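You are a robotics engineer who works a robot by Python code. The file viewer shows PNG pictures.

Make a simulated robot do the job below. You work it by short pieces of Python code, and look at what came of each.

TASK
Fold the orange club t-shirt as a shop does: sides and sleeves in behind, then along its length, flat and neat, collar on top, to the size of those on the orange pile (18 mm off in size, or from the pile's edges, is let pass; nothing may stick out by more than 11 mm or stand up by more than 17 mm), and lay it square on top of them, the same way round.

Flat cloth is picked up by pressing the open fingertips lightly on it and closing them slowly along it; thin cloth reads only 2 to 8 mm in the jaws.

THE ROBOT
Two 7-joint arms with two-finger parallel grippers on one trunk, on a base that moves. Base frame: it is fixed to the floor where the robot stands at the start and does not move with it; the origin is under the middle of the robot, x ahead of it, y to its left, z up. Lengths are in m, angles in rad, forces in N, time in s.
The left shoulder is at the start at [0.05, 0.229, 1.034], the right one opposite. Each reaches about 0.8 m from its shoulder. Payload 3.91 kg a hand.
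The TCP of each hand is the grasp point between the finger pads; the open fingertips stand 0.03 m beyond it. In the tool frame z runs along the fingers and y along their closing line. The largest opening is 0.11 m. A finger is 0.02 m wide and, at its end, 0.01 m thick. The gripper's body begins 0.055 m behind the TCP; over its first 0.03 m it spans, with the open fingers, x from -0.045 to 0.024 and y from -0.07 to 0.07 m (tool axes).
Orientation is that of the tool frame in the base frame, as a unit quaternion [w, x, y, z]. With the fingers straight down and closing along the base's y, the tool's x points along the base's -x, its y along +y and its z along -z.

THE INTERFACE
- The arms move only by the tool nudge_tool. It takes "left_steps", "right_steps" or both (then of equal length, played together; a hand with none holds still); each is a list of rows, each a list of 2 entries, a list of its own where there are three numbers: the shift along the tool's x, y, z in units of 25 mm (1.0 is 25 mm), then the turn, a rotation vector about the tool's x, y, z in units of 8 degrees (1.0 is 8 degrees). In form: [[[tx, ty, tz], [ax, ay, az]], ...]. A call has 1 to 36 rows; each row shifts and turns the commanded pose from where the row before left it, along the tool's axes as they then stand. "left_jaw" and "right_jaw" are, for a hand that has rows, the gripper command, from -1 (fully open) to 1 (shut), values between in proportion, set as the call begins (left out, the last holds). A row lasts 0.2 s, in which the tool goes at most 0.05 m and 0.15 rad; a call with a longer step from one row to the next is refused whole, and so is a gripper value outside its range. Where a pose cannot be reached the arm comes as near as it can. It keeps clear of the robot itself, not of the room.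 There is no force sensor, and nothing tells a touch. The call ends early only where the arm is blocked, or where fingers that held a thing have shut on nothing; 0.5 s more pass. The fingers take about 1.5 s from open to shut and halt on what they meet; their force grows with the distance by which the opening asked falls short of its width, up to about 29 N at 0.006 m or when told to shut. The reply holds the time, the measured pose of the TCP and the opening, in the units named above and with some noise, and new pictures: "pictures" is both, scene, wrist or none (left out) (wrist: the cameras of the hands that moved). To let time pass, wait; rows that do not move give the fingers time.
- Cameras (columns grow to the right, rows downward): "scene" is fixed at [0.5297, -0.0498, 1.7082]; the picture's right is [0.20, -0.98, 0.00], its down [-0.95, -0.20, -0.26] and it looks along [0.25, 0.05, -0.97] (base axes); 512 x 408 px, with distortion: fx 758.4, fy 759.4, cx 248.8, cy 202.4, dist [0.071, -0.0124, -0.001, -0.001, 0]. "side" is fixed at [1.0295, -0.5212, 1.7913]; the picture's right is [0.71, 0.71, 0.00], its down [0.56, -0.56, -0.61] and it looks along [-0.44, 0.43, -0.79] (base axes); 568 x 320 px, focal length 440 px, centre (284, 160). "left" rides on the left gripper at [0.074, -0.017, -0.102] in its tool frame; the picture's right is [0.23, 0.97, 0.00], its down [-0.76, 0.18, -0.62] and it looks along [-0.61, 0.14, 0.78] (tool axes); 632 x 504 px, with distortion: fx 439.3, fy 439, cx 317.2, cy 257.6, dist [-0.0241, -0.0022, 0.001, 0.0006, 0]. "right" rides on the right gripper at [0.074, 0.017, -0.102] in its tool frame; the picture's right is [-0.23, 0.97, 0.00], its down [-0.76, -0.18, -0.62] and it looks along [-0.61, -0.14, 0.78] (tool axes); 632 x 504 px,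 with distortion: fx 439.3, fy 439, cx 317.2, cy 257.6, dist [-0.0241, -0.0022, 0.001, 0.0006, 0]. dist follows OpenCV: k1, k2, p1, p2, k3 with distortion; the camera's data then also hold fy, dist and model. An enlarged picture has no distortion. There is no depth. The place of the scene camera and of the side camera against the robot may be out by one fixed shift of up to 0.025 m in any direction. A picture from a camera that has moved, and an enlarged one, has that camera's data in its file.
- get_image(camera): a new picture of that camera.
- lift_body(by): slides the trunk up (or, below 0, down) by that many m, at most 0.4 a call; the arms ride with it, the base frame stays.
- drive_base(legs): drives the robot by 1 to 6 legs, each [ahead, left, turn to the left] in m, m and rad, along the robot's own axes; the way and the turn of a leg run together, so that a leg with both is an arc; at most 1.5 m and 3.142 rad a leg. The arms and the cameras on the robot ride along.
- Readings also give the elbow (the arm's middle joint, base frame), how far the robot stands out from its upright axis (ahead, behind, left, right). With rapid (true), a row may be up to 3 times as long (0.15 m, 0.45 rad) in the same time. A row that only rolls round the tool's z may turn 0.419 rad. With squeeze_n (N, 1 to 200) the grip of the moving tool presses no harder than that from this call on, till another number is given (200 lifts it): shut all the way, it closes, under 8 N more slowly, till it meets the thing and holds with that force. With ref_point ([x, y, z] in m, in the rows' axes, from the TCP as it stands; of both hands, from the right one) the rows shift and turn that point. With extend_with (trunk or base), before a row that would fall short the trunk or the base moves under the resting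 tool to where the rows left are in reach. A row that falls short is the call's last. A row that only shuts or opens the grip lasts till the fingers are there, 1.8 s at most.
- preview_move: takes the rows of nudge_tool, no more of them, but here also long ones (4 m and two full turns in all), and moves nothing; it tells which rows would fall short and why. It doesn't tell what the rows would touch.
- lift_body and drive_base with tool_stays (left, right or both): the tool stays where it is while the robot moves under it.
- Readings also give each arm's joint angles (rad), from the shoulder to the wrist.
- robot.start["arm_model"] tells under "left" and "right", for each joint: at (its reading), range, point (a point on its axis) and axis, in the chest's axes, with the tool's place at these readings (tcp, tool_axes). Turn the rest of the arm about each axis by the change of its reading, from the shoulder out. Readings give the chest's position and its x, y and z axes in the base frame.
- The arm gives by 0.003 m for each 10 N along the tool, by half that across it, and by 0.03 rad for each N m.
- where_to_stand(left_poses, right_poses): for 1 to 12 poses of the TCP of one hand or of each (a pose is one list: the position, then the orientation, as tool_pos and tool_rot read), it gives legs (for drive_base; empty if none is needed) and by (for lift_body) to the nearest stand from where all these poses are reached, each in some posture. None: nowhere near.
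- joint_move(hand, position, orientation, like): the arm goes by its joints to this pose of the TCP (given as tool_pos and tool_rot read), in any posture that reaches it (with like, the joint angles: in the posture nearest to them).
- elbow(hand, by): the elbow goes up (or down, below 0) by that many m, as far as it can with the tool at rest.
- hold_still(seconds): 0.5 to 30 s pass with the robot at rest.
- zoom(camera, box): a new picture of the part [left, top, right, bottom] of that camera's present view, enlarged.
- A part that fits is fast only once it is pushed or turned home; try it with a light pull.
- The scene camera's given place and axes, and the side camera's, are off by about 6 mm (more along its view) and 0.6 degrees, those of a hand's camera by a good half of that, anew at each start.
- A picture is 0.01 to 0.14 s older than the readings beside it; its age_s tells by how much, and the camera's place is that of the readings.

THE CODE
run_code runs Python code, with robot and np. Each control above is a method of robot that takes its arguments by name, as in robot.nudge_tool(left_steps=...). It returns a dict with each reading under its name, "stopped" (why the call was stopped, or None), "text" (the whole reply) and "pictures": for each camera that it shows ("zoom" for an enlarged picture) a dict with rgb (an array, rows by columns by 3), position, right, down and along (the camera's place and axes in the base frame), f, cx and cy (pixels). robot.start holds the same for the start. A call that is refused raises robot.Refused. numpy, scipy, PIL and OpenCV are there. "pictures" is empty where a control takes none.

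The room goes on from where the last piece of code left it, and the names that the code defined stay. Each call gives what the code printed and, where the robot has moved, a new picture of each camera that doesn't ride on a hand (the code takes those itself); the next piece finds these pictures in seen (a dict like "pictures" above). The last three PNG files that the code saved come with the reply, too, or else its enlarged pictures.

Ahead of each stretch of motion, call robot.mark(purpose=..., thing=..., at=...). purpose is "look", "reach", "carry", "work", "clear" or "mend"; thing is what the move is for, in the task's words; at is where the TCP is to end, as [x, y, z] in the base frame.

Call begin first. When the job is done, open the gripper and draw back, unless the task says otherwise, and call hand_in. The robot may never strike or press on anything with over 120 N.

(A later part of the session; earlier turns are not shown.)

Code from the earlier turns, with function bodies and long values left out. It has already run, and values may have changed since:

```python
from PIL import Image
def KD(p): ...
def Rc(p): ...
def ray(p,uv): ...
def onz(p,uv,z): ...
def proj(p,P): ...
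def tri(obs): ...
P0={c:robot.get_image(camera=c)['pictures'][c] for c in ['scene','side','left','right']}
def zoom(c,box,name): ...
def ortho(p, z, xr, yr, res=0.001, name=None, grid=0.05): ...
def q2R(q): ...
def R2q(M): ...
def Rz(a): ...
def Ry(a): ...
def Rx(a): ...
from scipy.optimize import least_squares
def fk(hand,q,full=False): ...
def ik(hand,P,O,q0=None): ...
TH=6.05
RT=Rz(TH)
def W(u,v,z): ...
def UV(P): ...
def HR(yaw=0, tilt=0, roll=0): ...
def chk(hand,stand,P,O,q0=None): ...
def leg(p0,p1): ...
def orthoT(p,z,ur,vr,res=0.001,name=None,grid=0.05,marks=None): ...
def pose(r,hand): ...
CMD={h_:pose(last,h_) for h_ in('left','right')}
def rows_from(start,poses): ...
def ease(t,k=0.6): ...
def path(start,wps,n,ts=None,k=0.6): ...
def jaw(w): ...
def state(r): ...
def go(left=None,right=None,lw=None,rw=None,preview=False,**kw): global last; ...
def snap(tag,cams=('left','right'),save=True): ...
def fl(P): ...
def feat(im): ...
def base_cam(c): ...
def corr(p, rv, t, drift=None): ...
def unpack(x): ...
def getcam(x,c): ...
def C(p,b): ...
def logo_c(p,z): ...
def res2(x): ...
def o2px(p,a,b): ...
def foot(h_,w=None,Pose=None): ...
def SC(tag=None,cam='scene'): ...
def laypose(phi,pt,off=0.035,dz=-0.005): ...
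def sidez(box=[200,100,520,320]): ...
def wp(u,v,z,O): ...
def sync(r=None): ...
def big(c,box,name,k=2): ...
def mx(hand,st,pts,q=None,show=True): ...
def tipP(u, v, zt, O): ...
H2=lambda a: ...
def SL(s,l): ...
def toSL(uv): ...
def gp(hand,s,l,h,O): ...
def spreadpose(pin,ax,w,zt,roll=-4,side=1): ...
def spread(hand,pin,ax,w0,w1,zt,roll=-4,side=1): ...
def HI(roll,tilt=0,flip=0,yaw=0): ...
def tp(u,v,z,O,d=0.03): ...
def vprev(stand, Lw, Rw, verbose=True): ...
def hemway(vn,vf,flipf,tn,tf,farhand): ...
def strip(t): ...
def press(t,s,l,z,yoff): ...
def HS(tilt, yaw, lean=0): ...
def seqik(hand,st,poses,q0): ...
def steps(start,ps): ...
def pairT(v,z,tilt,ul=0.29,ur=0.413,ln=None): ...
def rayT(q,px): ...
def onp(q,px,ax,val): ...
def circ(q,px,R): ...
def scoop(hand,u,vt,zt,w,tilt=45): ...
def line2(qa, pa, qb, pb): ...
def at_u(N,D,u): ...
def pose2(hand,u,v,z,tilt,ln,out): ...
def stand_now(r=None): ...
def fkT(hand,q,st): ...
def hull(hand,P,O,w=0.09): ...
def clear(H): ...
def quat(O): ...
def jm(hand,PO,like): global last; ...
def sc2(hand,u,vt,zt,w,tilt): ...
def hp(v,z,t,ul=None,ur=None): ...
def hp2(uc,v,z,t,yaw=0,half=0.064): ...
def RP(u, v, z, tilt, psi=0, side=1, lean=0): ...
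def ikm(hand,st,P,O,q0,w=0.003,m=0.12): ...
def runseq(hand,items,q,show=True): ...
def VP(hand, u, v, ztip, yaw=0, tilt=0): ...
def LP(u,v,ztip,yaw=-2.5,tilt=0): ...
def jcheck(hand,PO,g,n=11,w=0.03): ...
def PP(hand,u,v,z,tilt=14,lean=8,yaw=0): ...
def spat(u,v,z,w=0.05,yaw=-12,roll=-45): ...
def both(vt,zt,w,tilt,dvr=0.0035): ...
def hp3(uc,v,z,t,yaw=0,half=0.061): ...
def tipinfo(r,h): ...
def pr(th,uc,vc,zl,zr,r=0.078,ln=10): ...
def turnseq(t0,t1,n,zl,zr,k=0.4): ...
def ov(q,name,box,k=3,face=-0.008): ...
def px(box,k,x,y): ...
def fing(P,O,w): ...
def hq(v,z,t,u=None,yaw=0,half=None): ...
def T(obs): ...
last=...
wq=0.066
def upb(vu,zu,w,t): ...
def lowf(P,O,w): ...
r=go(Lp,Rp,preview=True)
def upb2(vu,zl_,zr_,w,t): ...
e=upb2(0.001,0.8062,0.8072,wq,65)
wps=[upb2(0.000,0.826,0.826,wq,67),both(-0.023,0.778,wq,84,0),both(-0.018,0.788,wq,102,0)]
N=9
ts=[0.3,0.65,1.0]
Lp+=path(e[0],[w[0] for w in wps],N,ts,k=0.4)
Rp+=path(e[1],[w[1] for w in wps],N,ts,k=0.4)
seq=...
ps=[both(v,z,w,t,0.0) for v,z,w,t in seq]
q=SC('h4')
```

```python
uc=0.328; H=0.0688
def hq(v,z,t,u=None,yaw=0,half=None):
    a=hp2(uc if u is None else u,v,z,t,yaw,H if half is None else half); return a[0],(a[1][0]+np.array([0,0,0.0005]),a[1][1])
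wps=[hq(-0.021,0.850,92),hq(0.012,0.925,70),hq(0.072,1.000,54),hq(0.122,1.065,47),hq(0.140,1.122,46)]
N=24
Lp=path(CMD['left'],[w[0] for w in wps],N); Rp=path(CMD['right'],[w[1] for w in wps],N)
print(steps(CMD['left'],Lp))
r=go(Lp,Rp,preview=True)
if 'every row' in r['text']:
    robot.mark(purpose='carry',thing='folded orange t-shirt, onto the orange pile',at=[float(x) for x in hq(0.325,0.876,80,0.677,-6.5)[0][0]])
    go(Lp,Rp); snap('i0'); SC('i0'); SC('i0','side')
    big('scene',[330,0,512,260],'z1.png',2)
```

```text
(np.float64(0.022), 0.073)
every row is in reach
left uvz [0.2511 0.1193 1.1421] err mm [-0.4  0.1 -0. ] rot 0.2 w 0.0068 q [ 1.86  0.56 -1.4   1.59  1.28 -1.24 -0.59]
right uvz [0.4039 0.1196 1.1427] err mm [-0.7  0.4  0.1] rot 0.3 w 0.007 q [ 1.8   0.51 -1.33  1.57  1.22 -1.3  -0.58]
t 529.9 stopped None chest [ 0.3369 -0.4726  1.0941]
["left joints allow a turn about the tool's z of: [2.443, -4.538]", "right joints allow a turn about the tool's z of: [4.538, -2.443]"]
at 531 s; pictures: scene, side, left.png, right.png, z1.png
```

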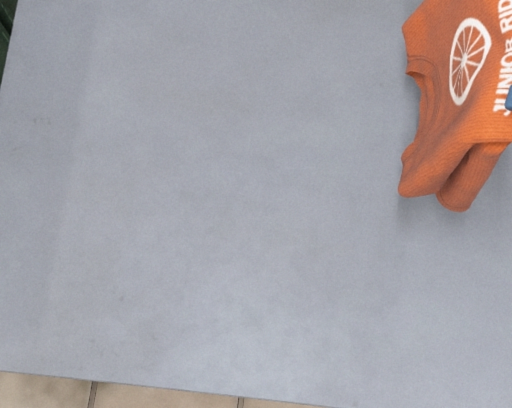

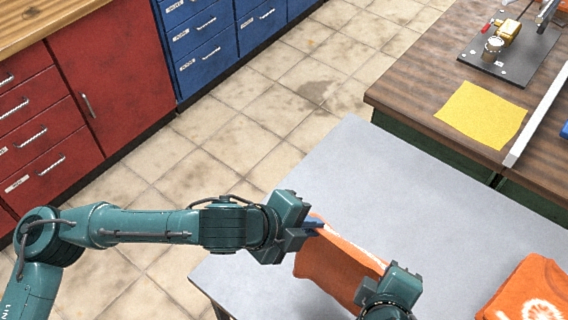

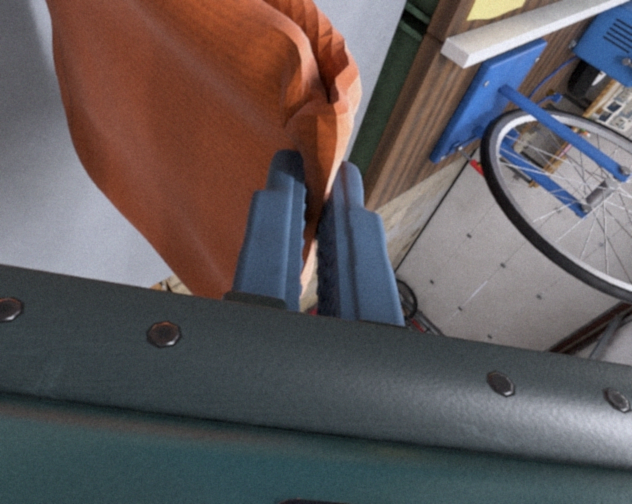

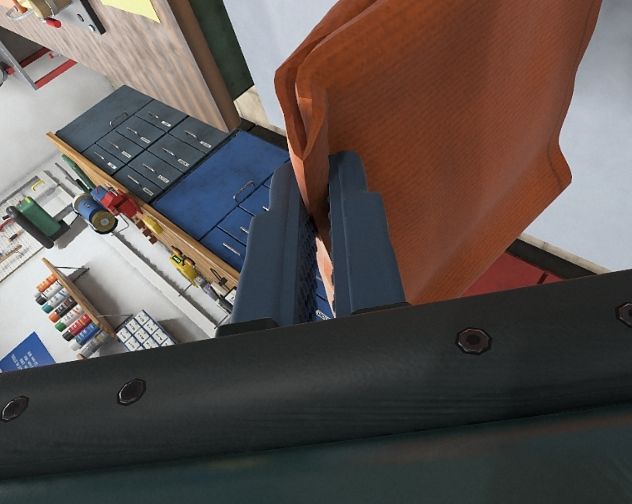

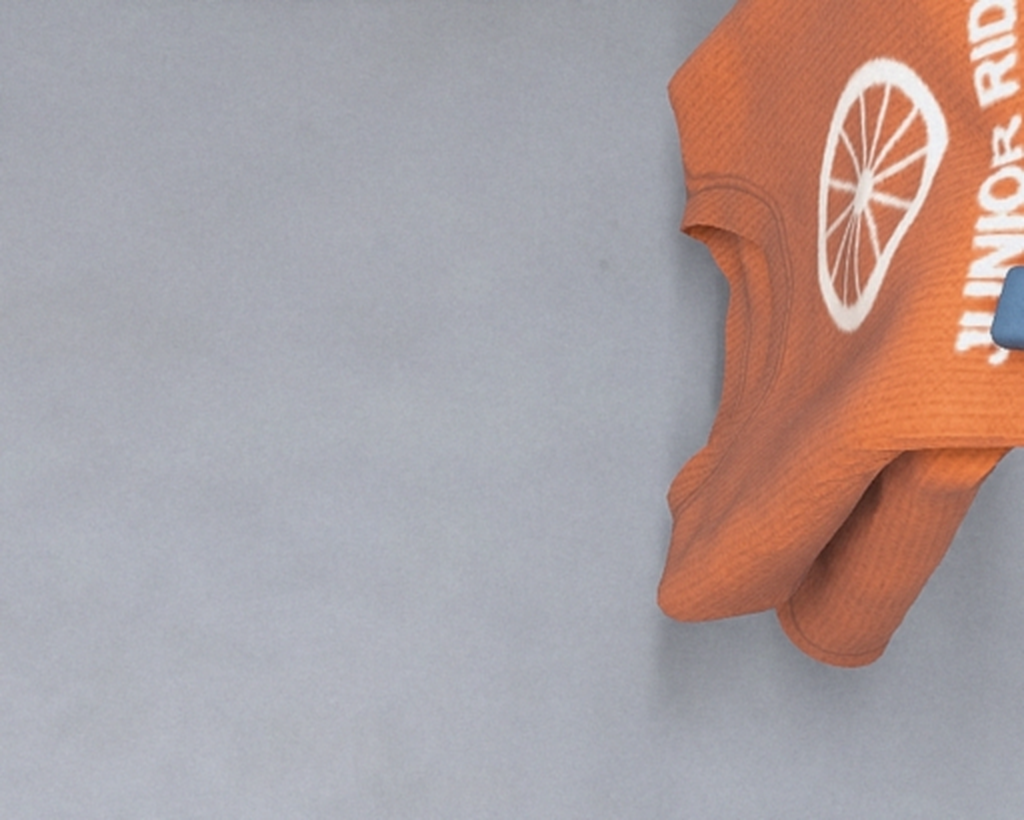

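```python
qL=C(P0['lefti0'],'left'); qR=C(P0['righti0'],'right'); qS=C(P0['scenei0'],'scene'); qD=C(P0['sidei0'],'side')
print('hem left corner',T([(qR,(570,182)),(qS,(463,209)),(qD,(295,274))]))
print('hem left corner2',T([(qR,(570,182)),(qD,(295,274))]))
for nm,p in (('L shoulder',(400,192)),('L collar',(402,158)),('R collar',(406,73)),('R shoulder',(402,28)),('hem L near',(469,205)),('hem L far',(437,195))):
    print(nm,[onp(qS,p,2,z).round(3) for z in(0.885,0.90,0.915)])
for p in ((50,5),(72,145),(105,195),(195,295)): print('L',[onp(qL,p,2,z).round(3) for z in(0.885,0.90)])
for p in ((602,5),(560,135),(570,182)): print('R',[onp(qR,p,2,z).round(3) for z in(0.885,0.90)])
big('side',[270,190,420,320],'z2.png',2)
```

```text
hem left corner (array([0.228 , 0.1182, 0.9118]), [0.0052, 0.0037, 0.005])
hem left corner2 (array([0.2369, 0.1127, 0.9262]), [0.0008, 0.0008])
L shoulder [array([0.246, 0.185, 0.885]), array([0.241, 0.188, 0.9  ]), array([0.237, 0.19 , 0.915])]
L collar [array([0.286, 0.185, 0.885]), array([0.281, 0.188, 0.9  ]), array([0.275, 0.19 , 0.915])]
R collar [array([0.39 , 0.187, 0.885]), array([0.383, 0.189, 0.9  ]), array([0.376, 0.192, 0.915])]
R shoulder [array([0.447, 0.195, 0.885]), array([0.439, 0.197, 0.9  ]), array([0.431, 0.2  , 0.915])]
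hem L near [array([0.239, 0.108, 0.885]), array([0.234, 0.112, 0.9  ]), array([0.23 , 0.116, 0.915])]
hem L far [array([0.247, 0.144, 0.885]), array([0.242, 0.147, 0.9  ]), array([0.238, 0.151, 0.915])]
L [array([0.314, 0.144, 0.885]), array([0.306, 0.14 , 0.9  ])]
L [array([0.424, 0.135, 0.885]), array([0.411, 0.131, 0.9  ])]
L [array([0.492, 0.151, 0.885]), array([0.476, 0.146, 0.9  ])]
L [array([0.776, 0.25 , 0.885]), array([0.746, 0.24 , 0.9  ])]
R [array([0.343, 0.135, 0.885]), array([0.351, 0.131, 0.9  ])]
R [array([0.24 , 0.139, 0.885]), array([0.253, 0.135, 0.9  ])]
R [array([0.196, 0.121, 0.885]), array([0.211, 0.118, 0.9  ])]
at 531 s; pictures: z2.png
```

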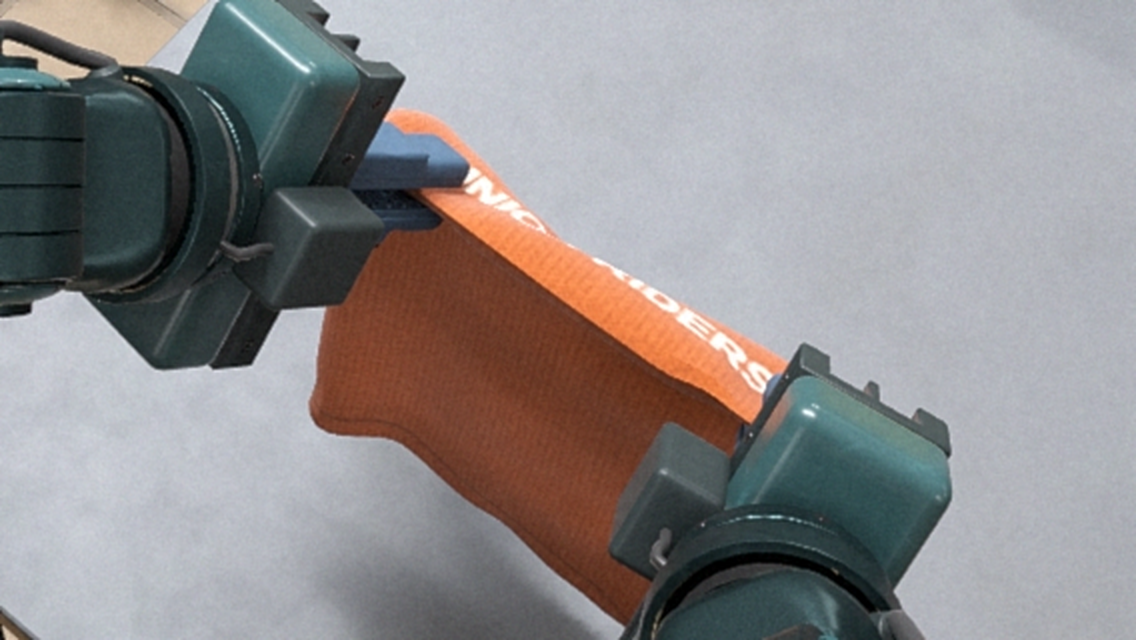

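```python
p0=last['robot x, y, heading']; tgt=W(0.565,-0.192,0); p1=[tgt[0],tgt[1],np.radians(TH+90-11)]
lg=leg(p0,p1); print(p0,p1,lg)
r=robot.drive_base(legs=[lg]); last=r; sync(); state(r); print(stand_now(),tipinfo(r,'left'),tipinfo(r,'right')); print([l for l in r['text'].split('\n') if l.startswith(('stands','trunk','stopped'))])
snap('j0'); SC('j0','side')
```

```text
[0.9585, -0.8197, 1.682] [np.float64(1.149789209624268), np.float64(-0.5184817035929852), np.float64(1.4844025288211773)] [0.29930894840359373, -0.1953286083531362, -0.19759747117882265]
left uvz [0.5971 0.4056 1.142 ] err mm [0. 0. 0.] rot 0.0 w 0.0068 q [ 1.86  0.56 -1.4   1.59  1.28 -1.24 -0.59]
right uvz [0.7467 0.3745 1.1427] err mm [0. 0. 0.] rot 0.0 w 0.007 q [ 1.8   0.51 -1.33  1.57  1.22 -1.3  -0.58]
t 533.8 stopped None chest [ 0.561  -0.1915  1.0942]
(np.float64(0.561041620339957), np.float64(-0.1914983035076697), np.float64(-11.437912629805595), np.float64(1.0942)) [0.609 0.424 1.122] yaw78 zt48 w0.007 [0.743 0.397 1.123] yaw-101 zt48 w0.007
['trunk travel left (down, up): [-0.314, 0.189]', 'stands out: [0.63, 0.3, 0.44, 0.43]']
at 535 s; pictures: scene, side, left.png, right.png
```

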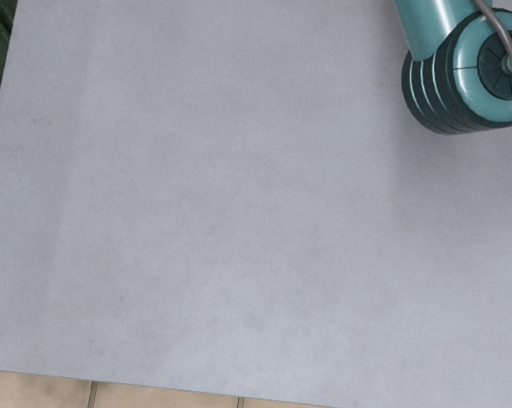

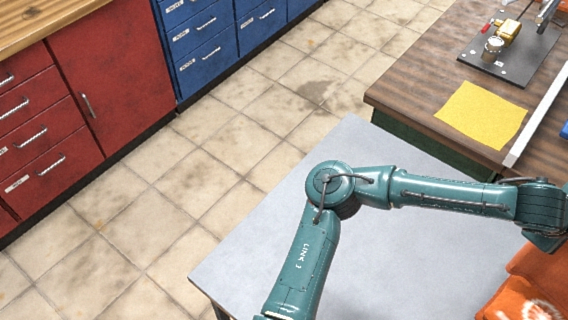

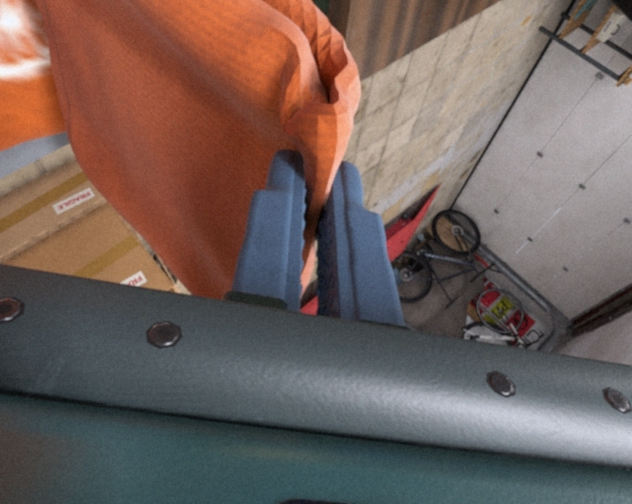

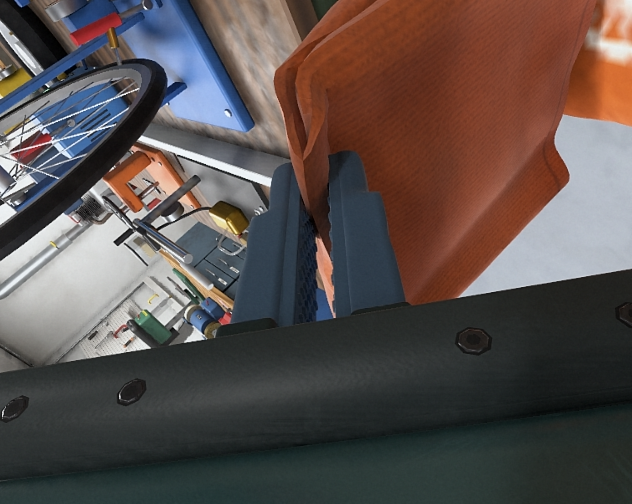

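```python
qL=C(P0['leftj0'],'left'); qR=C(P0['rightj0'],'right')
print(UV(qL['position']).round(3),UV(qR['position']).round(3))
for p in ((2,150),(65,131)): print('right edge',[onp(qL,p,2,z).round(3) for z in(0.845,0.855)])
for p in ((566,113),(630,124)): print('left edge',[onp(qR,p,2,z).round(3) for z in(0.845,0.855)])
qi=C(P0['lefti0'],'left'); qh=C(P0['lefth0'],'left')
print('stand corner',T([(qR,(249,128)),(qi,(432,160))]),T([(qR,(249,128)),(qi,(545,40))]))
print('stand corner b',T([(qh,(429,126)),(qi,(432,160))]),'red handle',T([(qh,(483,128)),(qi,(478,168))]))
ims=[]
for k,box in (('lefts0',(270,110,410,290)),('lefth0',(270,110,410,290)),('leftf0',(390,225,600,350)),('leftf1',(390,230,600,355)),('leftg0',(390,240,600,365))):
    im=Image.fromarray(P0[k]['rgb']).crop(box); ims.append(im.resize((im.width*4,im.height*4),Image.BICUBIC))
c=Image.new('RGB',(1120,720)); c.paste(ims[0],(0,0)); c.paste(ims[1],(560,0)); c.save('a.png')
c=Image.new('RGB',(840,1000)); c.paste(ims[2],(0,0)); c.paste(ims[3],(0,500)); c.save('b.png')
```

```text
[0.489 0.358 1.189] [0.829 0.289 1.188]
right edge [array([0.779, 0.341, 0.845]), array([0.77 , 0.341, 0.855])]
right edge [array([0.789, 0.391, 0.845]), array([0.78 , 0.39 , 0.855])]
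left edge [array([0.582, 0.441, 0.845]), array([0.589, 0.436, 0.855])]
left edge [array([0.579, 0.391, 0.845]), array([0.586, 0.388, 0.855])]
stand corner (array([0.6287, 0.7008, 0.9744]), [0.0179, 0.0179]) (array([0.4875, 0.9941, 0.8945]), [0.0355, 0.0355])
stand corner b (array([0.7892, 0.9057, 0.8822]), [0.0022, 0.0022]) red handle (array([0.7   , 0.859 , 0.9965]), [0.0045, 0.0045])
at 535 s; pictures: a.png, b.png
```

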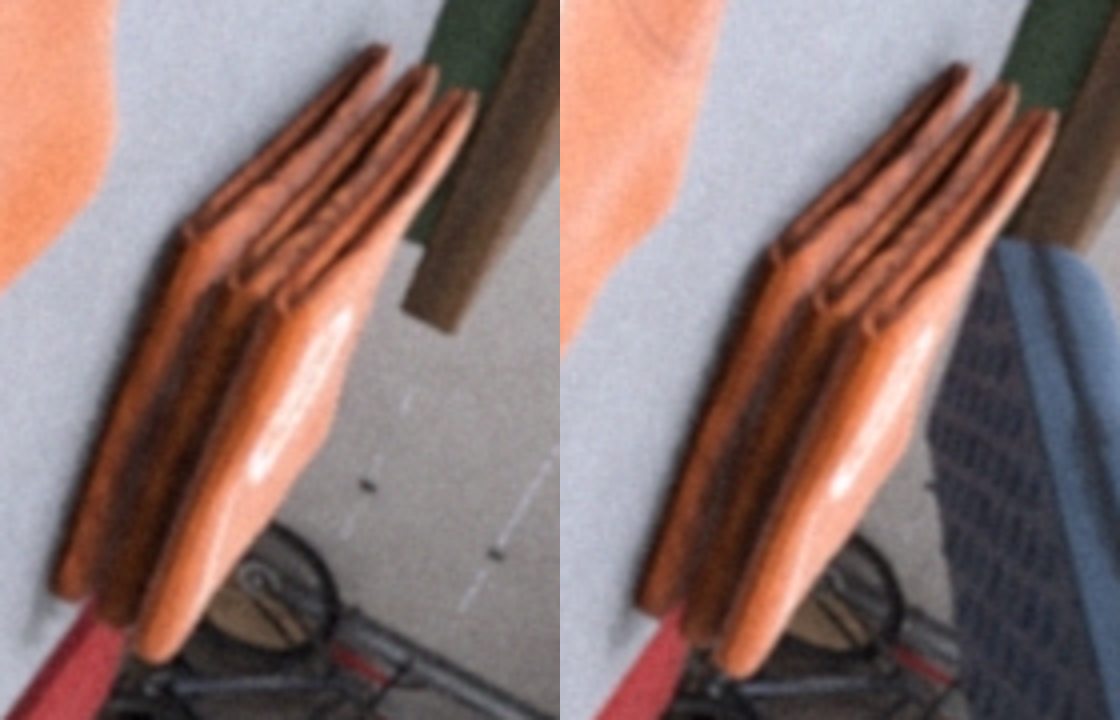

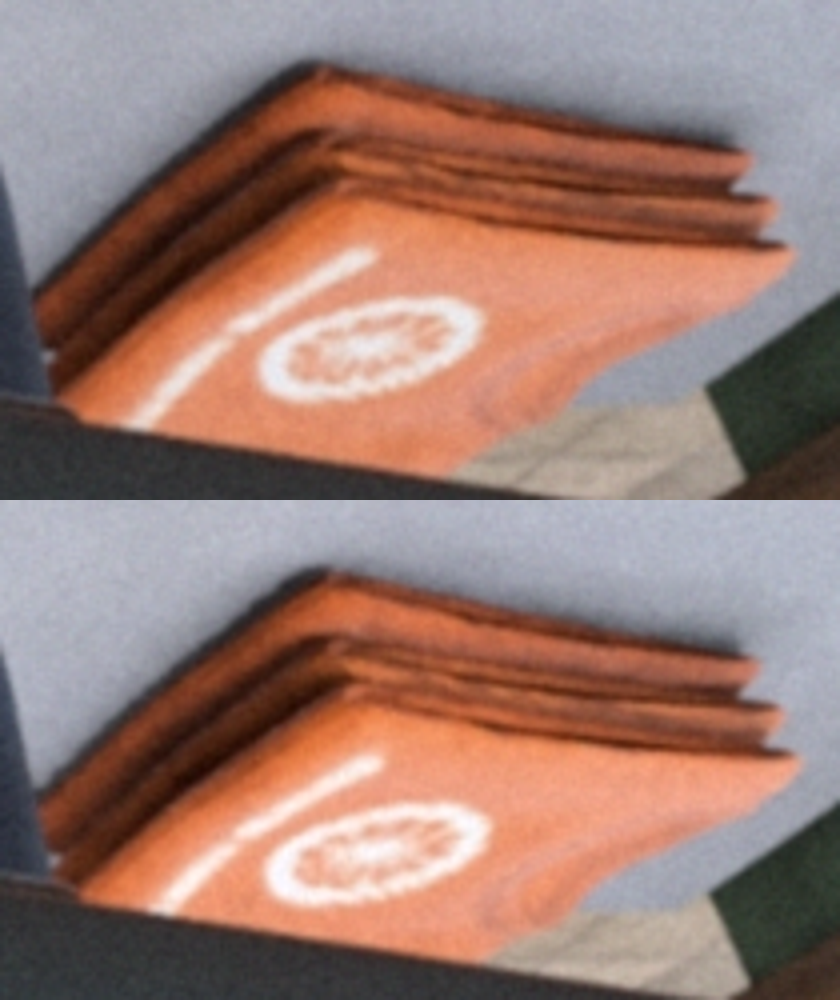

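```python
obs=[(qh,[(481,90),(500,60),(490,130),(530,175),(580,200),(625,210),(560,60),(620,80)]),
     (qi,[(481,150),(495,115),(540,110),(600,130),(495,200),(540,260),(620,300)]),
     (qR,[(167,85),(150,61),(90,68),(20,105),(140,140),(80,205),(10,255)])]
def cres(x):
    c=W(*x[:3]); n=np.array([np.cos(x[3]),np.sin(x[3]),0])@RT.T; a=np.cross(n,[0,0,1]); th=np.linspace(0,2*np.pi,1500)
    Pc=c+x[4]*(np.outer(np.cos(th),a)+np.outer(np.sin(th),[0,0,1])); out=[]
    for q,pp in obs:
        D=Pc-np.array(q['position']); D/=np.linalg.norm(D,axis=1)[:,None]
        for d in ray(q,pp): out.append(np.linalg.norm(D-d,axis=1).min())
    return out
best=min((least_squares(cres,[0.7,0.95,1.3,a0,0.33]) for a0 in np.radians([0,45,90,135])),key=lambda s:s.cost)
x=best.x; print(x.round(3),np.degrees(x[3]),np.abs(best.fun).max(),'nearest v',x[1]-x[4]*abs(np.cos(x[3])))
# pile corners again, from views far apart
def cp(k,box,x,y,cam='left'): return (C(P0[k],cam),(box[0]+x/4,box[1]+y/4))
bs=(270,110); 
print('near-left top',T([cp('lefts0',bs,285,305),cp('lefth0',bs,872-560,330),cp('leftf0',(390,225),345,186),cp('leftf1',(390,230),350,193)]))
print('far-left top',T([cp('lefts0',bs,474,95),cp('lefth0',bs,1056-560,116),cp('leftf0',(390,225),794,252),cp('leftf1',(390,230),800,259)]))
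print('near-left bottom',T([cp('lefts0',bs,190,235),cp('lefth0',bs,776-560,256),cp('leftf0',(390,225),324,72),cp('leftf1',(390,230),330,77)]))
print('far-left bottom',T([cp('lefts0',bs,390,50),cp('lefth0',bs,970-560,68),cp('leftf0',(390,225),752,157),cp('leftf1',(390,230),758,164)]))
print('logo',T([cp('lefts0',bs,300,395),cp('lefth0',bs,882-560,412),cp('leftf0',(390,225),370,348),cp('leftf1',(390,230),376,355)]))
for k,p in (('lefts0',(155,660)),('lefth0',(738-560,676))):
    q,pp=cp(k,bs,*p); print('near-right',onp(q,pp,0,0.767).round(3))
```

```text
[ 6.690e-01  1.028e+00  1.225e+00 -1.000e-03  2.960e-01] -0.07046920120557541 0.017971165518051575 nearest v 0.731680894572783
near-left top (array([0.5796, 0.3225, 0.8498]), [0.0027, 0.0015, 0.0044, 0.0022])
far-left top (array([0.6048, 0.5191, 0.8556]), [0.0042, 0.002, 0.0051, 0.0029])
near-left bottom (array([0.5733, 0.3255, 0.8088]), [0.0038, 0.0011, 0.0045, 0.0022])
far-left bottom (array([0.6072, 0.5252, 0.813 ]), [0.0051, 0.0016, 0.0057, 0.0032])
logo (array([0.6795, 0.3885, 0.8553]), [0.0042, 0.0015, 0.0054, 0.0031])
near-right [0.767 0.294 0.856]
near-right [0.767 0.297 0.857]
at 535 s; pictures: none, as the robot has not moved
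```

```python
PN=np.array([0.673,0.297]); PA=np.radians(8.3); pa=np.array([np.sin(PA),np.cos(PA)]); pl=np.array([np.cos(PA),-np.sin(PA)])
def pf(s,z,t,l=0.004,yaw=-6.8):
    c=PN+s*pa+l*pl; return hq(c[1],z,t,c[0],yaw)
def PF(P):
    P=np.array(P,float); d=P[...,:2]-PN; return np.stack([d@pl,d@pa,P[...,2]],-1)
w1=[pf(0.205,1.120,53,-0.004,-8),pf(0.257,1.105,58,0.001),pf(0.259,1.046,58,0.001)]
w2=[pf(0.215,1.036,54,0.001),pf(0.165,1.028,52,0.002),pf(0.118,0.990,56,0.003),pf(0.070,0.942,64),pf(0.037,0.902,73),pf(0.019,0.8775,80)]
r=go([w[0] for w in w1+w2],[w[1] for w in w1+w2],preview=True)
st=stand_now()
for h_,i in (('left',0),('right',1)):
    print(h_); runseq(h_,[(st,w[i]) for w in w1+w2],np.array(last[h_+'_joint angles']))
```

```text
every row is in reach
left
   [0.62 0.49 1.14] 0.0 [ 1.81  0.4  -1.46  1.27  1.14 -1.07 -0.66] elbow [0.3  0.2  1.17]
   [0.63 0.54 1.12] 0.0 [ 1.76  0.31 -1.49  1.07  1.06 -0.92 -0.7 ] elbow [0.33 0.21 1.15]
   [0.63 0.54 1.06] 0.0 [ 1.67  0.33 -1.53  1.13  0.95 -0.85 -0.61] elbow [0.33 0.21 1.12]
   [0.63 0.5  1.05] 0.0 [ 1.68  0.42 -1.53  1.34  0.96 -0.96 -0.51] elbow [0.3  0.21 1.13]
   [0.62 0.45 1.05] 0.0 [ 1.69  0.5  -1.53  1.57  0.93 -1.07 -0.38] elbow [0.27 0.2  1.13]
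   [0.61 0.4  1.01] 0.0 [ 1.6   0.57 -1.56  1.83  0.68 -1.13 -0.16] elbow [0.25 0.2  1.1 ]
   [0.61 0.35 0.95] 0.0 [ 1.45  0.61 -1.64  2.05  0.29 -1.24  0.05] elbow [0.24 0.19 1.06]
   [0.6  0.31 0.91] 0.0 [ 1.3   0.6  -1.75  2.12 -0.11 -1.34  0.18] elbow [0.24 0.19 1.02]
   [0.6  0.3  0.88] 0.0 [ 1.2   0.58 -1.84  2.1  -0.38 -1.41  0.25] elbow [0.25 0.18 0.99]
right
   [0.77 0.47 1.14] 0.0 [ 1.74  0.39 -1.34  1.2   1.19 -1.05 -0.88] elbow [0.95 0.08 1.15]
   [0.78 0.52 1.12] 0.0 [ 1.69  0.3  -1.33  0.96  1.19 -0.87 -1.06] elbow [0.93 0.09 1.13]
   [0.78 0.52 1.06] 0.0 [ 1.59  0.33 -1.37  1.02  1.11 -0.78 -0.99] elbow [0.94 0.09 1.1 ]
   [0.78 0.48 1.05] 0.0 [ 1.59  0.44 -1.38  1.26  1.08 -0.89 -0.85] elbow [0.96 0.07 1.1 ]
   [0.77 0.43 1.05] 0.0 [ 1.58  0.55 -1.39  1.51  1.04 -0.98 -0.7 ] elbow [0.99 0.05 1.1 ]
   [0.77 0.38 1.01] 0.0 [ 1.47  0.67 -1.39  1.8   0.79 -0.98 -0.49] elbow [1.02 0.03 1.07]
   [0.76 0.33 0.96] 0.0 [ 1.25  0.77 -1.4   2.04  0.36 -0.98 -0.28] elbow [ 1.04 -0.01  1.02]
   [0.76 0.3  0.91] 0.0 [ 1.02  0.81 -1.42  2.13 -0.11 -0.96 -0.11] elbow [ 1.04 -0.04  0.98]
   [0.75 0.28 0.88] 0.0 [ 0.87  0.81 -1.44  2.12 -0.45 -0.95  0.02] elbow [ 1.04 -0.06  0.95]
at 535 s; pictures: scene, side
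```

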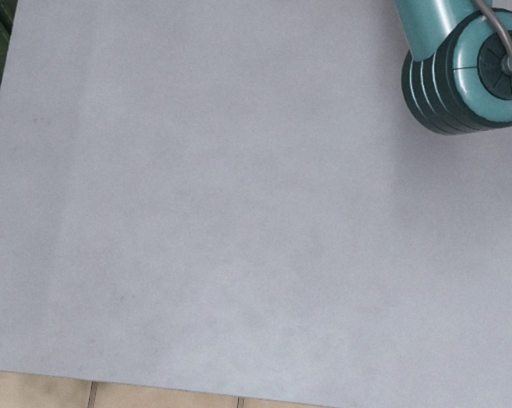

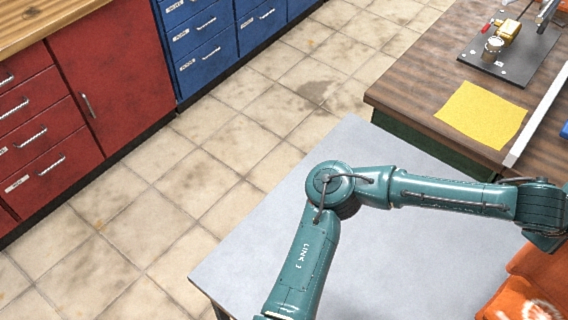

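```python
print('carton',T([(C(P0['leftg0'],'left'),(95,228)),(C(P0['leftg1'],'left'),(131,236)),(C(P0['leftg2'],'left'),(137,234)),(C(P0['leftf0'],'left'),(62,247))]))
N=14; ts=[0.36,0.68,1.0]
Lp=path(CMD['left'],[w[0] for w in w1],N,ts); Rp=path(CMD['right'],[w[1] for w in w1],N,ts)
print(steps(CMD['left'],Lp))
go(Lp,Rp); snap('j1'); SC('j1','side'); big('side',[448,200,568,320],'z2.png',2)
```

```text
carton (array([ 1.6239, -0.5389,  0.0933]), [0.0026, 0.0101, 0.0017, 0.0142])
(np.float64(0.0196), 0.033)
left uvz [0.6325 0.5367 1.0617] err mm [ 0.  -1.1  0.3] rot 0.3 w 0.0068 q [ 1.66  0.34 -1.51  1.14  0.94 -0.85 -0.61]
right uvz [0.7839 0.5187 1.063 ] err mm [-0.6 -1.   1.1] rot 0.3 w 0.0069 q [ 1.59  0.33 -1.36  1.03  1.1  -0.79 -0.99]
t 538.7 stopped None chest [ 0.5613 -0.1914  1.095 ]
["left joints allow a turn about the tool's z of: [2.618, -4.538]", "right joints allow a turn about the tool's z of: [4.887, -2.094]"]
at 539 s; pictures: scene, side, left.png, right.png, z2.png
```

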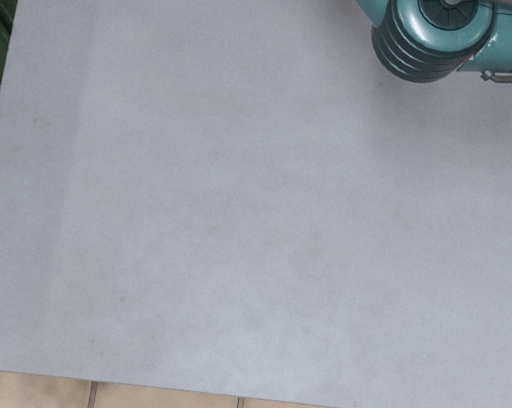

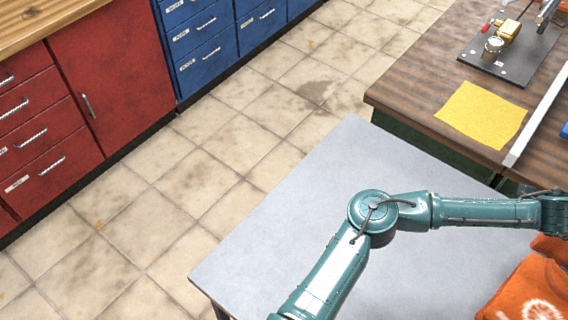

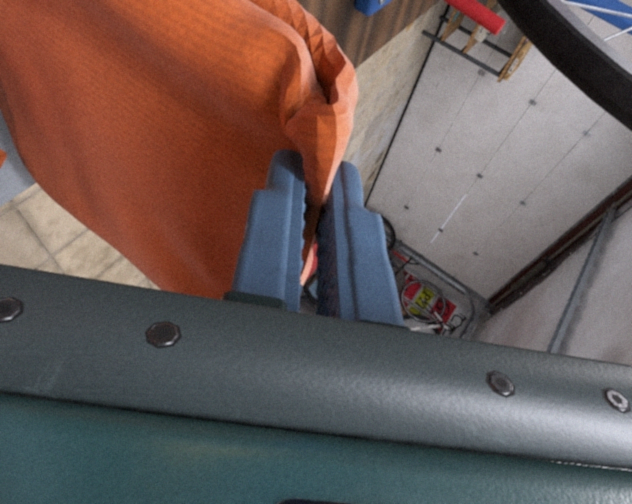

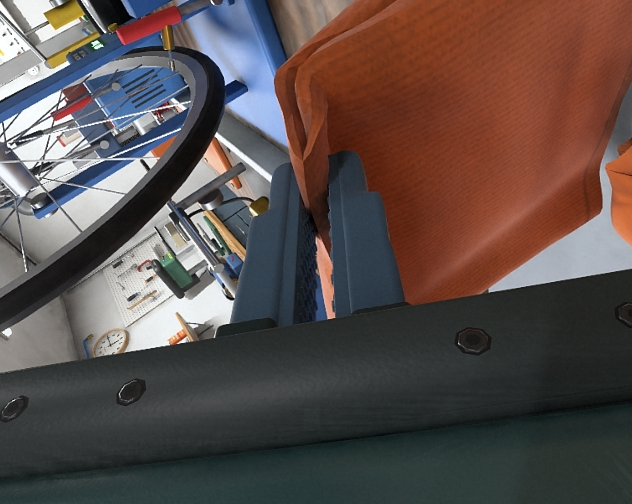

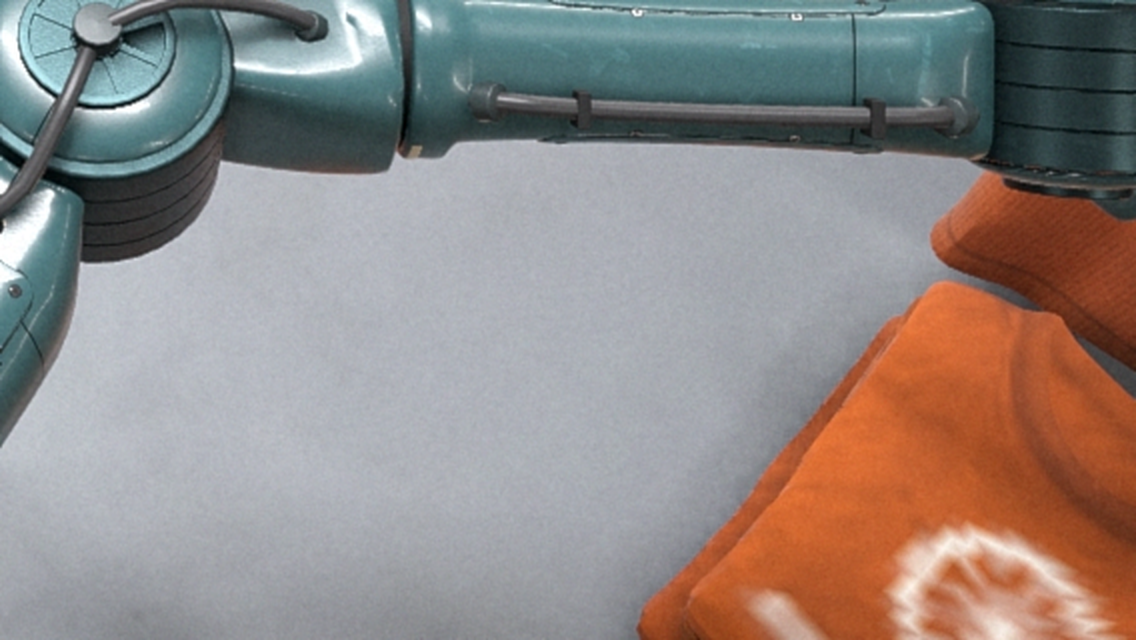

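```python
qL=C(P0['leftj1'],'left'); qR=C(P0['rightj1'],'right'); zd=big('side',[448,200,568,320],'z2.png',2)
a=T([(qR,(601,210)),(zd,(470,128))]); print('hem left corner',a,PF(a[0]).round(3))
a=T([(qR,(607,168)),(zd,(468,142))]); print('pile far-left',a,PF(a[0]).round(3))
a=T([(qR,(619,150)),(zd,(528,157))]); print('pile collar tip?',a,PF(a[0]).round(3))
for z in (0.85,0.858): print('side: nl',onp(zd,(347,300),2,z).round(3),'fl',onp(zd,(468,142),2,z).round(3),'tip',onp(zd,(528,157),2,z).round(3),'logo',onp(zd,(492,305),2,z).round(3))
print('pile far-right',[PF(onp(qL,(5,155),2,z)).round(3) for z in(0.85,0.858)])
print('hem right',[PF(onp(qL,(25,165),2,z)).round(3) for z in(0.83,0.85)])
```

```text
hem left corner (array([0.6107, 0.5454, 0.847 ]), [0.0035, 0.0035]) [-0.098  0.237  0.847]
pile far-left (array([0.6196, 0.5608, 0.8131]), [0.007, 0.007]) [-0.091  0.253  0.813]
pile collar tip? (array([0.6607, 0.548 , 0.8442]), [0.0005, 0.0005]) [-0.048  0.247  0.844]
side: nl [0.588 0.327 0.85 ] fl [0.614 0.524 0.85 ] tip [0.66  0.543 0.85 ] logo [0.68  0.396 0.85 ]
side: nl [0.587 0.322 0.858] fl [0.613 0.518 0.858] tip [0.658 0.537 0.858] logo [0.678 0.391 0.858]
pile far-right [array([0.047, 0.242, 0.85 ]), array([0.04 , 0.239, 0.858])]
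hem right [array([0.08 , 0.259, 0.83 ]), array([0.061, 0.251, 0.85 ])]
at 539 s; pictures: z2.png
```

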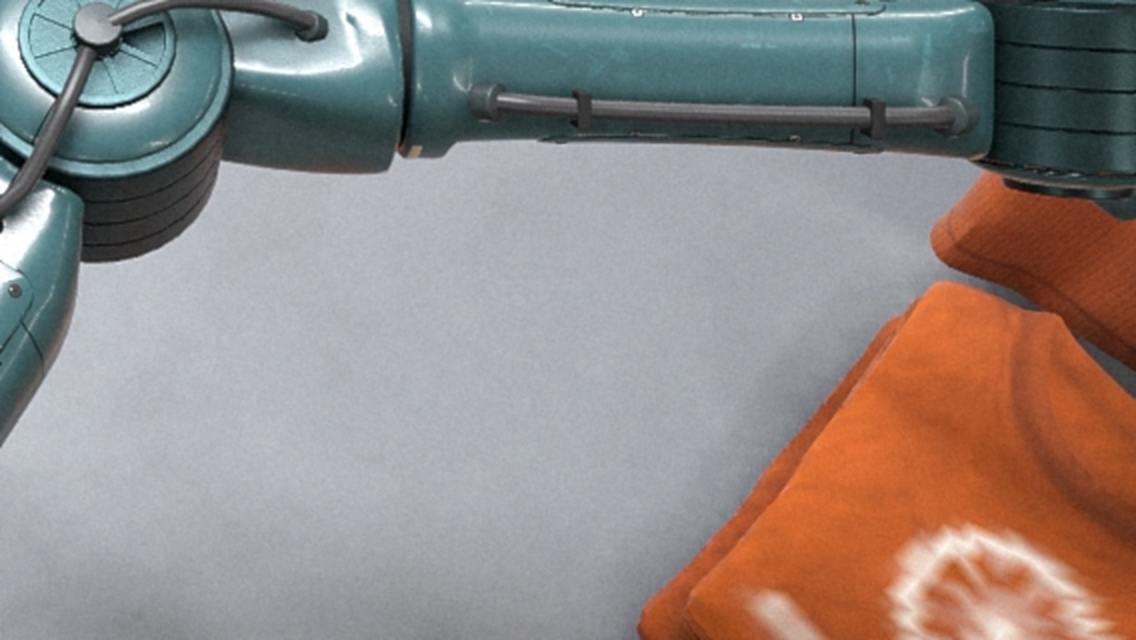

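```python
w2=[pf(0.250,1.029,57,0.001),pf(0.212,1.023,54,0.001),pf(0.168,1.015,52,0.002),pf(0.120,0.987,56,0.003)]
N=13
Lp=path(CMD['left'],[w[0] for w in w2],N); Rp=path(CMD['right'],[w[1] for w in w2],N)
print(steps(CMD['left'],Lp))
go(Lp,Rp); snap('j2'); zd=big('side',[448,200,568,320],'z2.png',2)
```

```text
(np.float64(0.0176), 0.02)
left uvz [0.6145 0.3994 1.0039] err mm [ 0.1 -1.2  0.7] rot 0.3 w 0.0068 q [ 1.59  0.57 -1.56  1.82  0.68 -1.13 -0.17]
right uvz [0.7667 0.3813 1.0034] err mm [ 0.2 -1.1 -0.3] rot 0.5 w 0.0069 q [ 1.47  0.68 -1.4   1.79  0.79 -0.96 -0.49]
t 542.5 stopped None chest [ 0.5614 -0.1913  1.0934]
["left joints allow a turn about the tool's z of: [3.665, -4.363]", "right joints allow a turn about the tool's z of: [4.712, -3.491]"]
at 543 s; pictures: scene, side, left.png, right.png, z2.png
```

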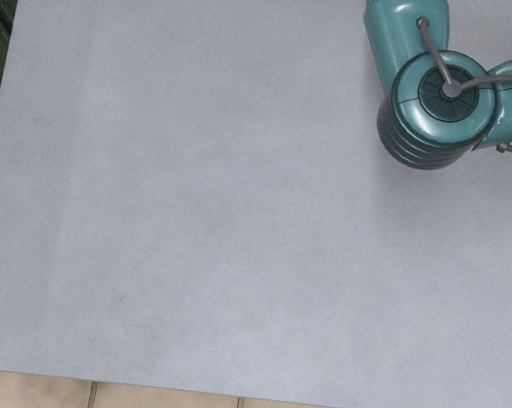

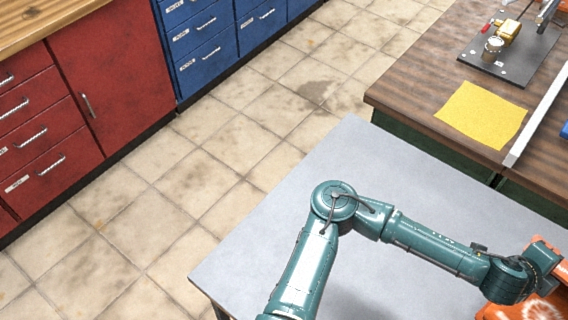

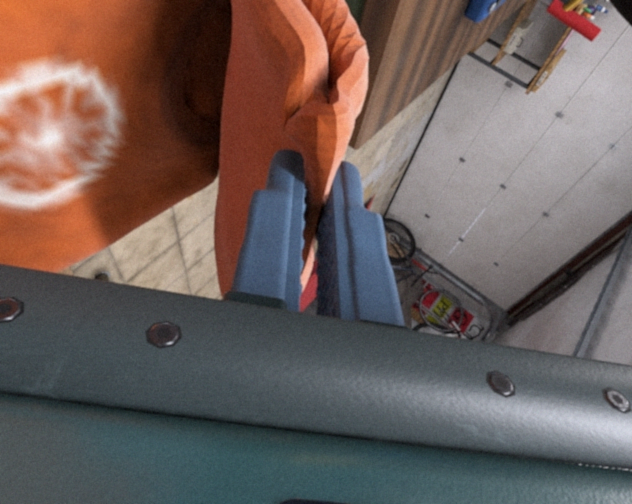

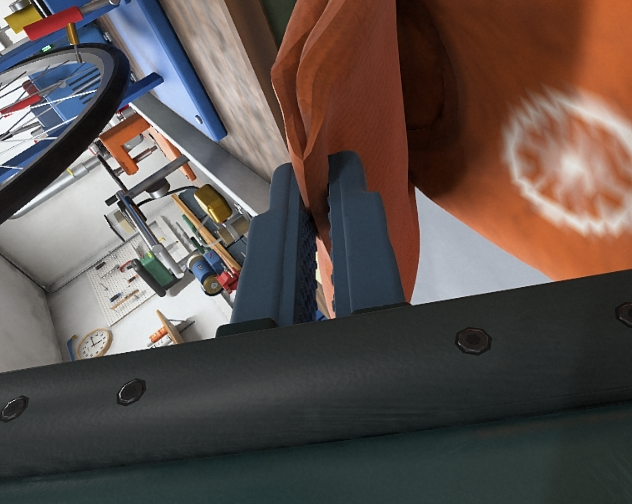

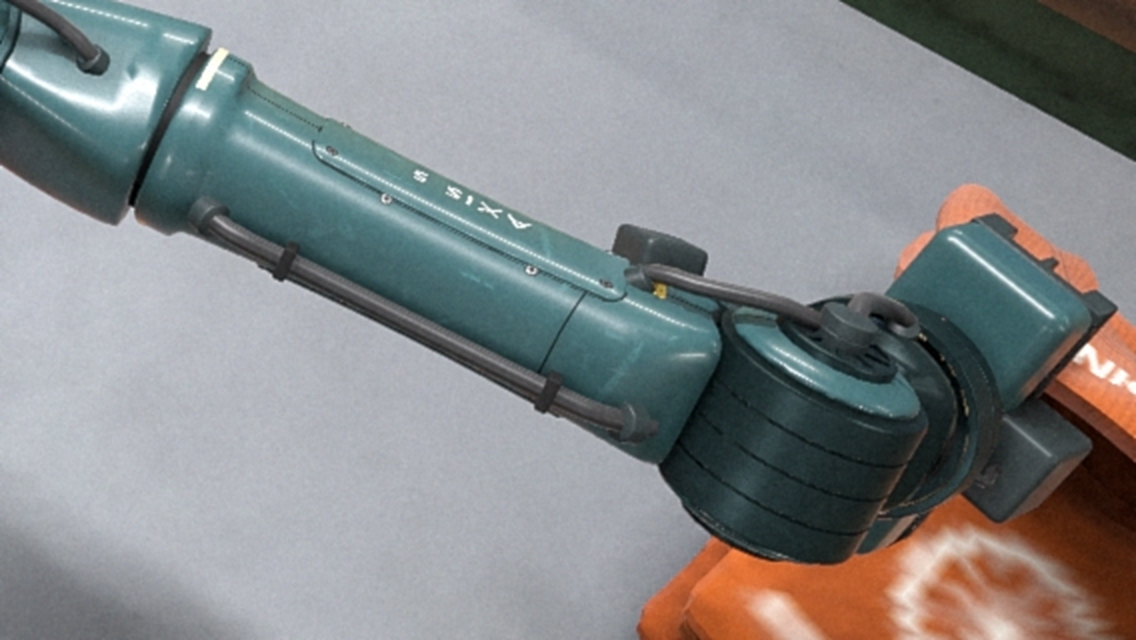

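```python
qL=C(P0['leftj2'],'left'); qR=C(P0['rightj2'],'right')
a=T([(qL,(45,137)),(qR,(572,165))]); print('logo',a,PF(a[0]).round(4))
for p in ((68,271),(140,223),(213,179)): print('right edge',[PF(onp(qL,p,2,z)).round(3) for z in(0.848,0.855)])
for p in ((414,186),(480,231),(553,279)): print('left edge',[PF(onp(qR,p,2,z)).round(3) for z in(0.848,0.855)])
qL0=C(P0['leftj0'],'left'); qR0=C(P0['rightj0'],'right')
for p in ((2,150),(65,131)): print('j0 right edge',[PF(onp(qL0,p,2,z)).round(3) for z in(0.848,0.855)])
for p in ((566,113),(630,124)): print('j0 left edge',[PF(onp(qR0,p,2,z)).round(3) for z in(0.848,0.855)])
for p in ((216,200),(215,260),(222,298)): print('pack right edge',[PF(onp(qL,p,2,z)).round(3) for z in(0.87,0.9,0.93)])
orthoT(qL,0.857,(0.55,0.85),(0.27,0.57),0.0005,'oL.png'); orthoT(qR,0.857,(0.55,0.85),(0.27,0.57),0.0005,'oR.png')
```

```text
logo (array([0.681 , 0.3934, 0.8543]), [0.0016, 0.0016]) [-0.006   0.0965  0.8543]
right edge [array([0.107, 0.087, 0.848]), array([0.097, 0.084, 0.855])]
right edge [array([0.103, 0.147, 0.848]), array([0.093, 0.142, 0.855])]
right edge [array([0.103, 0.222, 0.848]), array([0.093, 0.214, 0.855])]
left edge [array([-0.12 ,  0.224,  0.848]), array([-0.109,  0.217,  0.855])]
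left edge [array([-0.12 ,  0.151,  0.848]), array([-0.109,  0.146,  0.855])]
left edge [array([-0.118,  0.086,  0.848]), array([-0.107,  0.084,  0.855])]
j0 right edge [array([0.096, 0.058, 0.848]), array([0.09 , 0.058, 0.855])]
j0 right edge [array([0.099, 0.109, 0.848]), array([0.093, 0.107, 0.855])]
j0 left edge [array([-0.108,  0.128,  0.848]), array([-0.103,  0.126,  0.855])]
j0 left edge [array([-0.105,  0.079,  0.848]), array([-0.099,  0.078,  0.855])]
pack right edge [array([0.098, 0.203, 0.87 ]), array([0.051, 0.169, 0.9  ]), array([0.004, 0.136, 0.93 ])]
pack right edge [array([0.186, 0.209, 0.87 ]), array([0.123, 0.174, 0.9  ]), array([0.061, 0.14 , 0.93 ])]
pack right edge [array([0.277, 0.227, 0.87 ]), array([0.199, 0.189, 0.9  ]), array([0.12 , 0.152, 0.93 ])]
at 543 s; pictures: oL.png, oR.png
```

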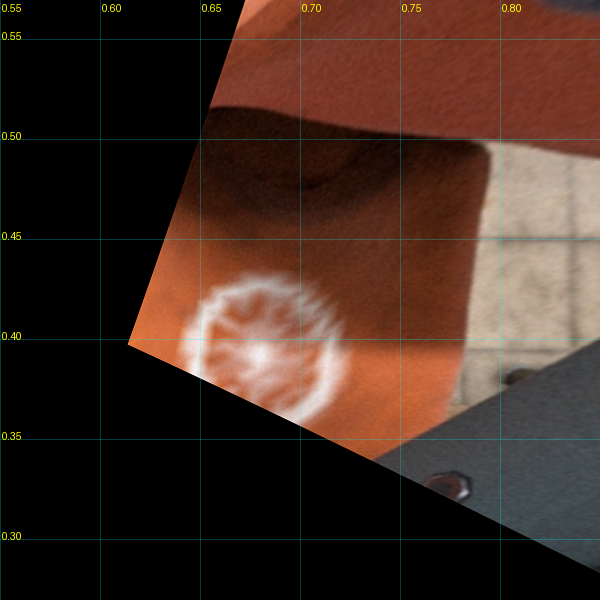

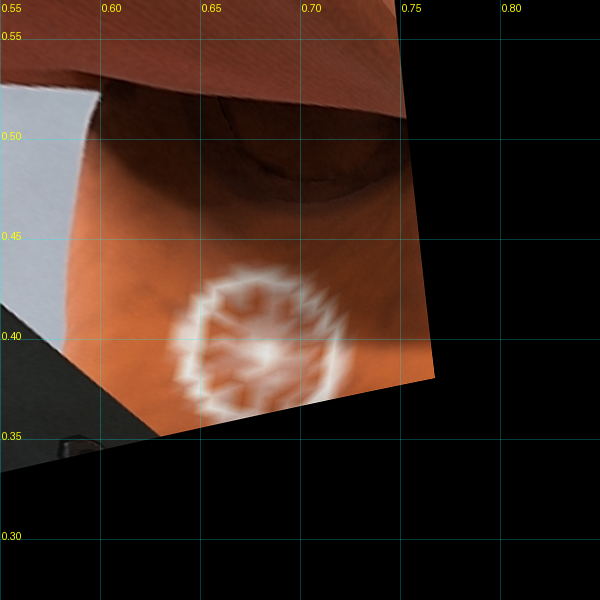

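```python
w3=[pf(0.075,0.960,61,-0.003),pf(0.043,0.921,70,-0.004),pf(0.025,0.892,77,-0.003),pf(0.020,0.8785,80,-0.002)]
N=14
Lp=path(CMD['left'],[w[0] for w in w3],N); Rp=path(CMD['right'],[w[1] for w in w3],N)
print(steps(CMD['left'],Lp),hull('left',*Lp[-1],0.007).round(3)[[0,1,2,3]],hull('left',*Lp[-1],0.007)[:,2].min())
go(Lp,Rp); snap('j3'); zd=big('side',[448,200,568,320],'z2.png',2)
```

```text
(np.float64(0.0151), 0.043) [[0.615 0.319 0.866]
 [0.615 0.324 0.892]
 [0.596 0.327 0.865]
 [0.597 0.331 0.891]] 0.8227419714136884
left uvz [0.5947 0.2971 0.8839] err mm [ 0.2 -0.7  0.4] rot 0.2 w 0.0068 q [ 1.23  0.6  -1.86  2.12 -0.38 -1.4   0.27]
right uvz [0.747  0.2787 0.8835] err mm [ 0.5 -1.  -0.5] rot 0.1 w 0.0069 q [ 0.93  0.8  -1.5   2.12 -0.45 -0.98  0.06]
t 546.0 stopped None chest [ 0.5614 -0.1913  1.0936]
["left joints allow a turn about the tool's z of: [4.014, -4.014]", "right joints allow a turn about the tool's z of: [4.189, -3.84]"]
at 546 s; pictures: scene, side, left.png, right.png, z2.png
```

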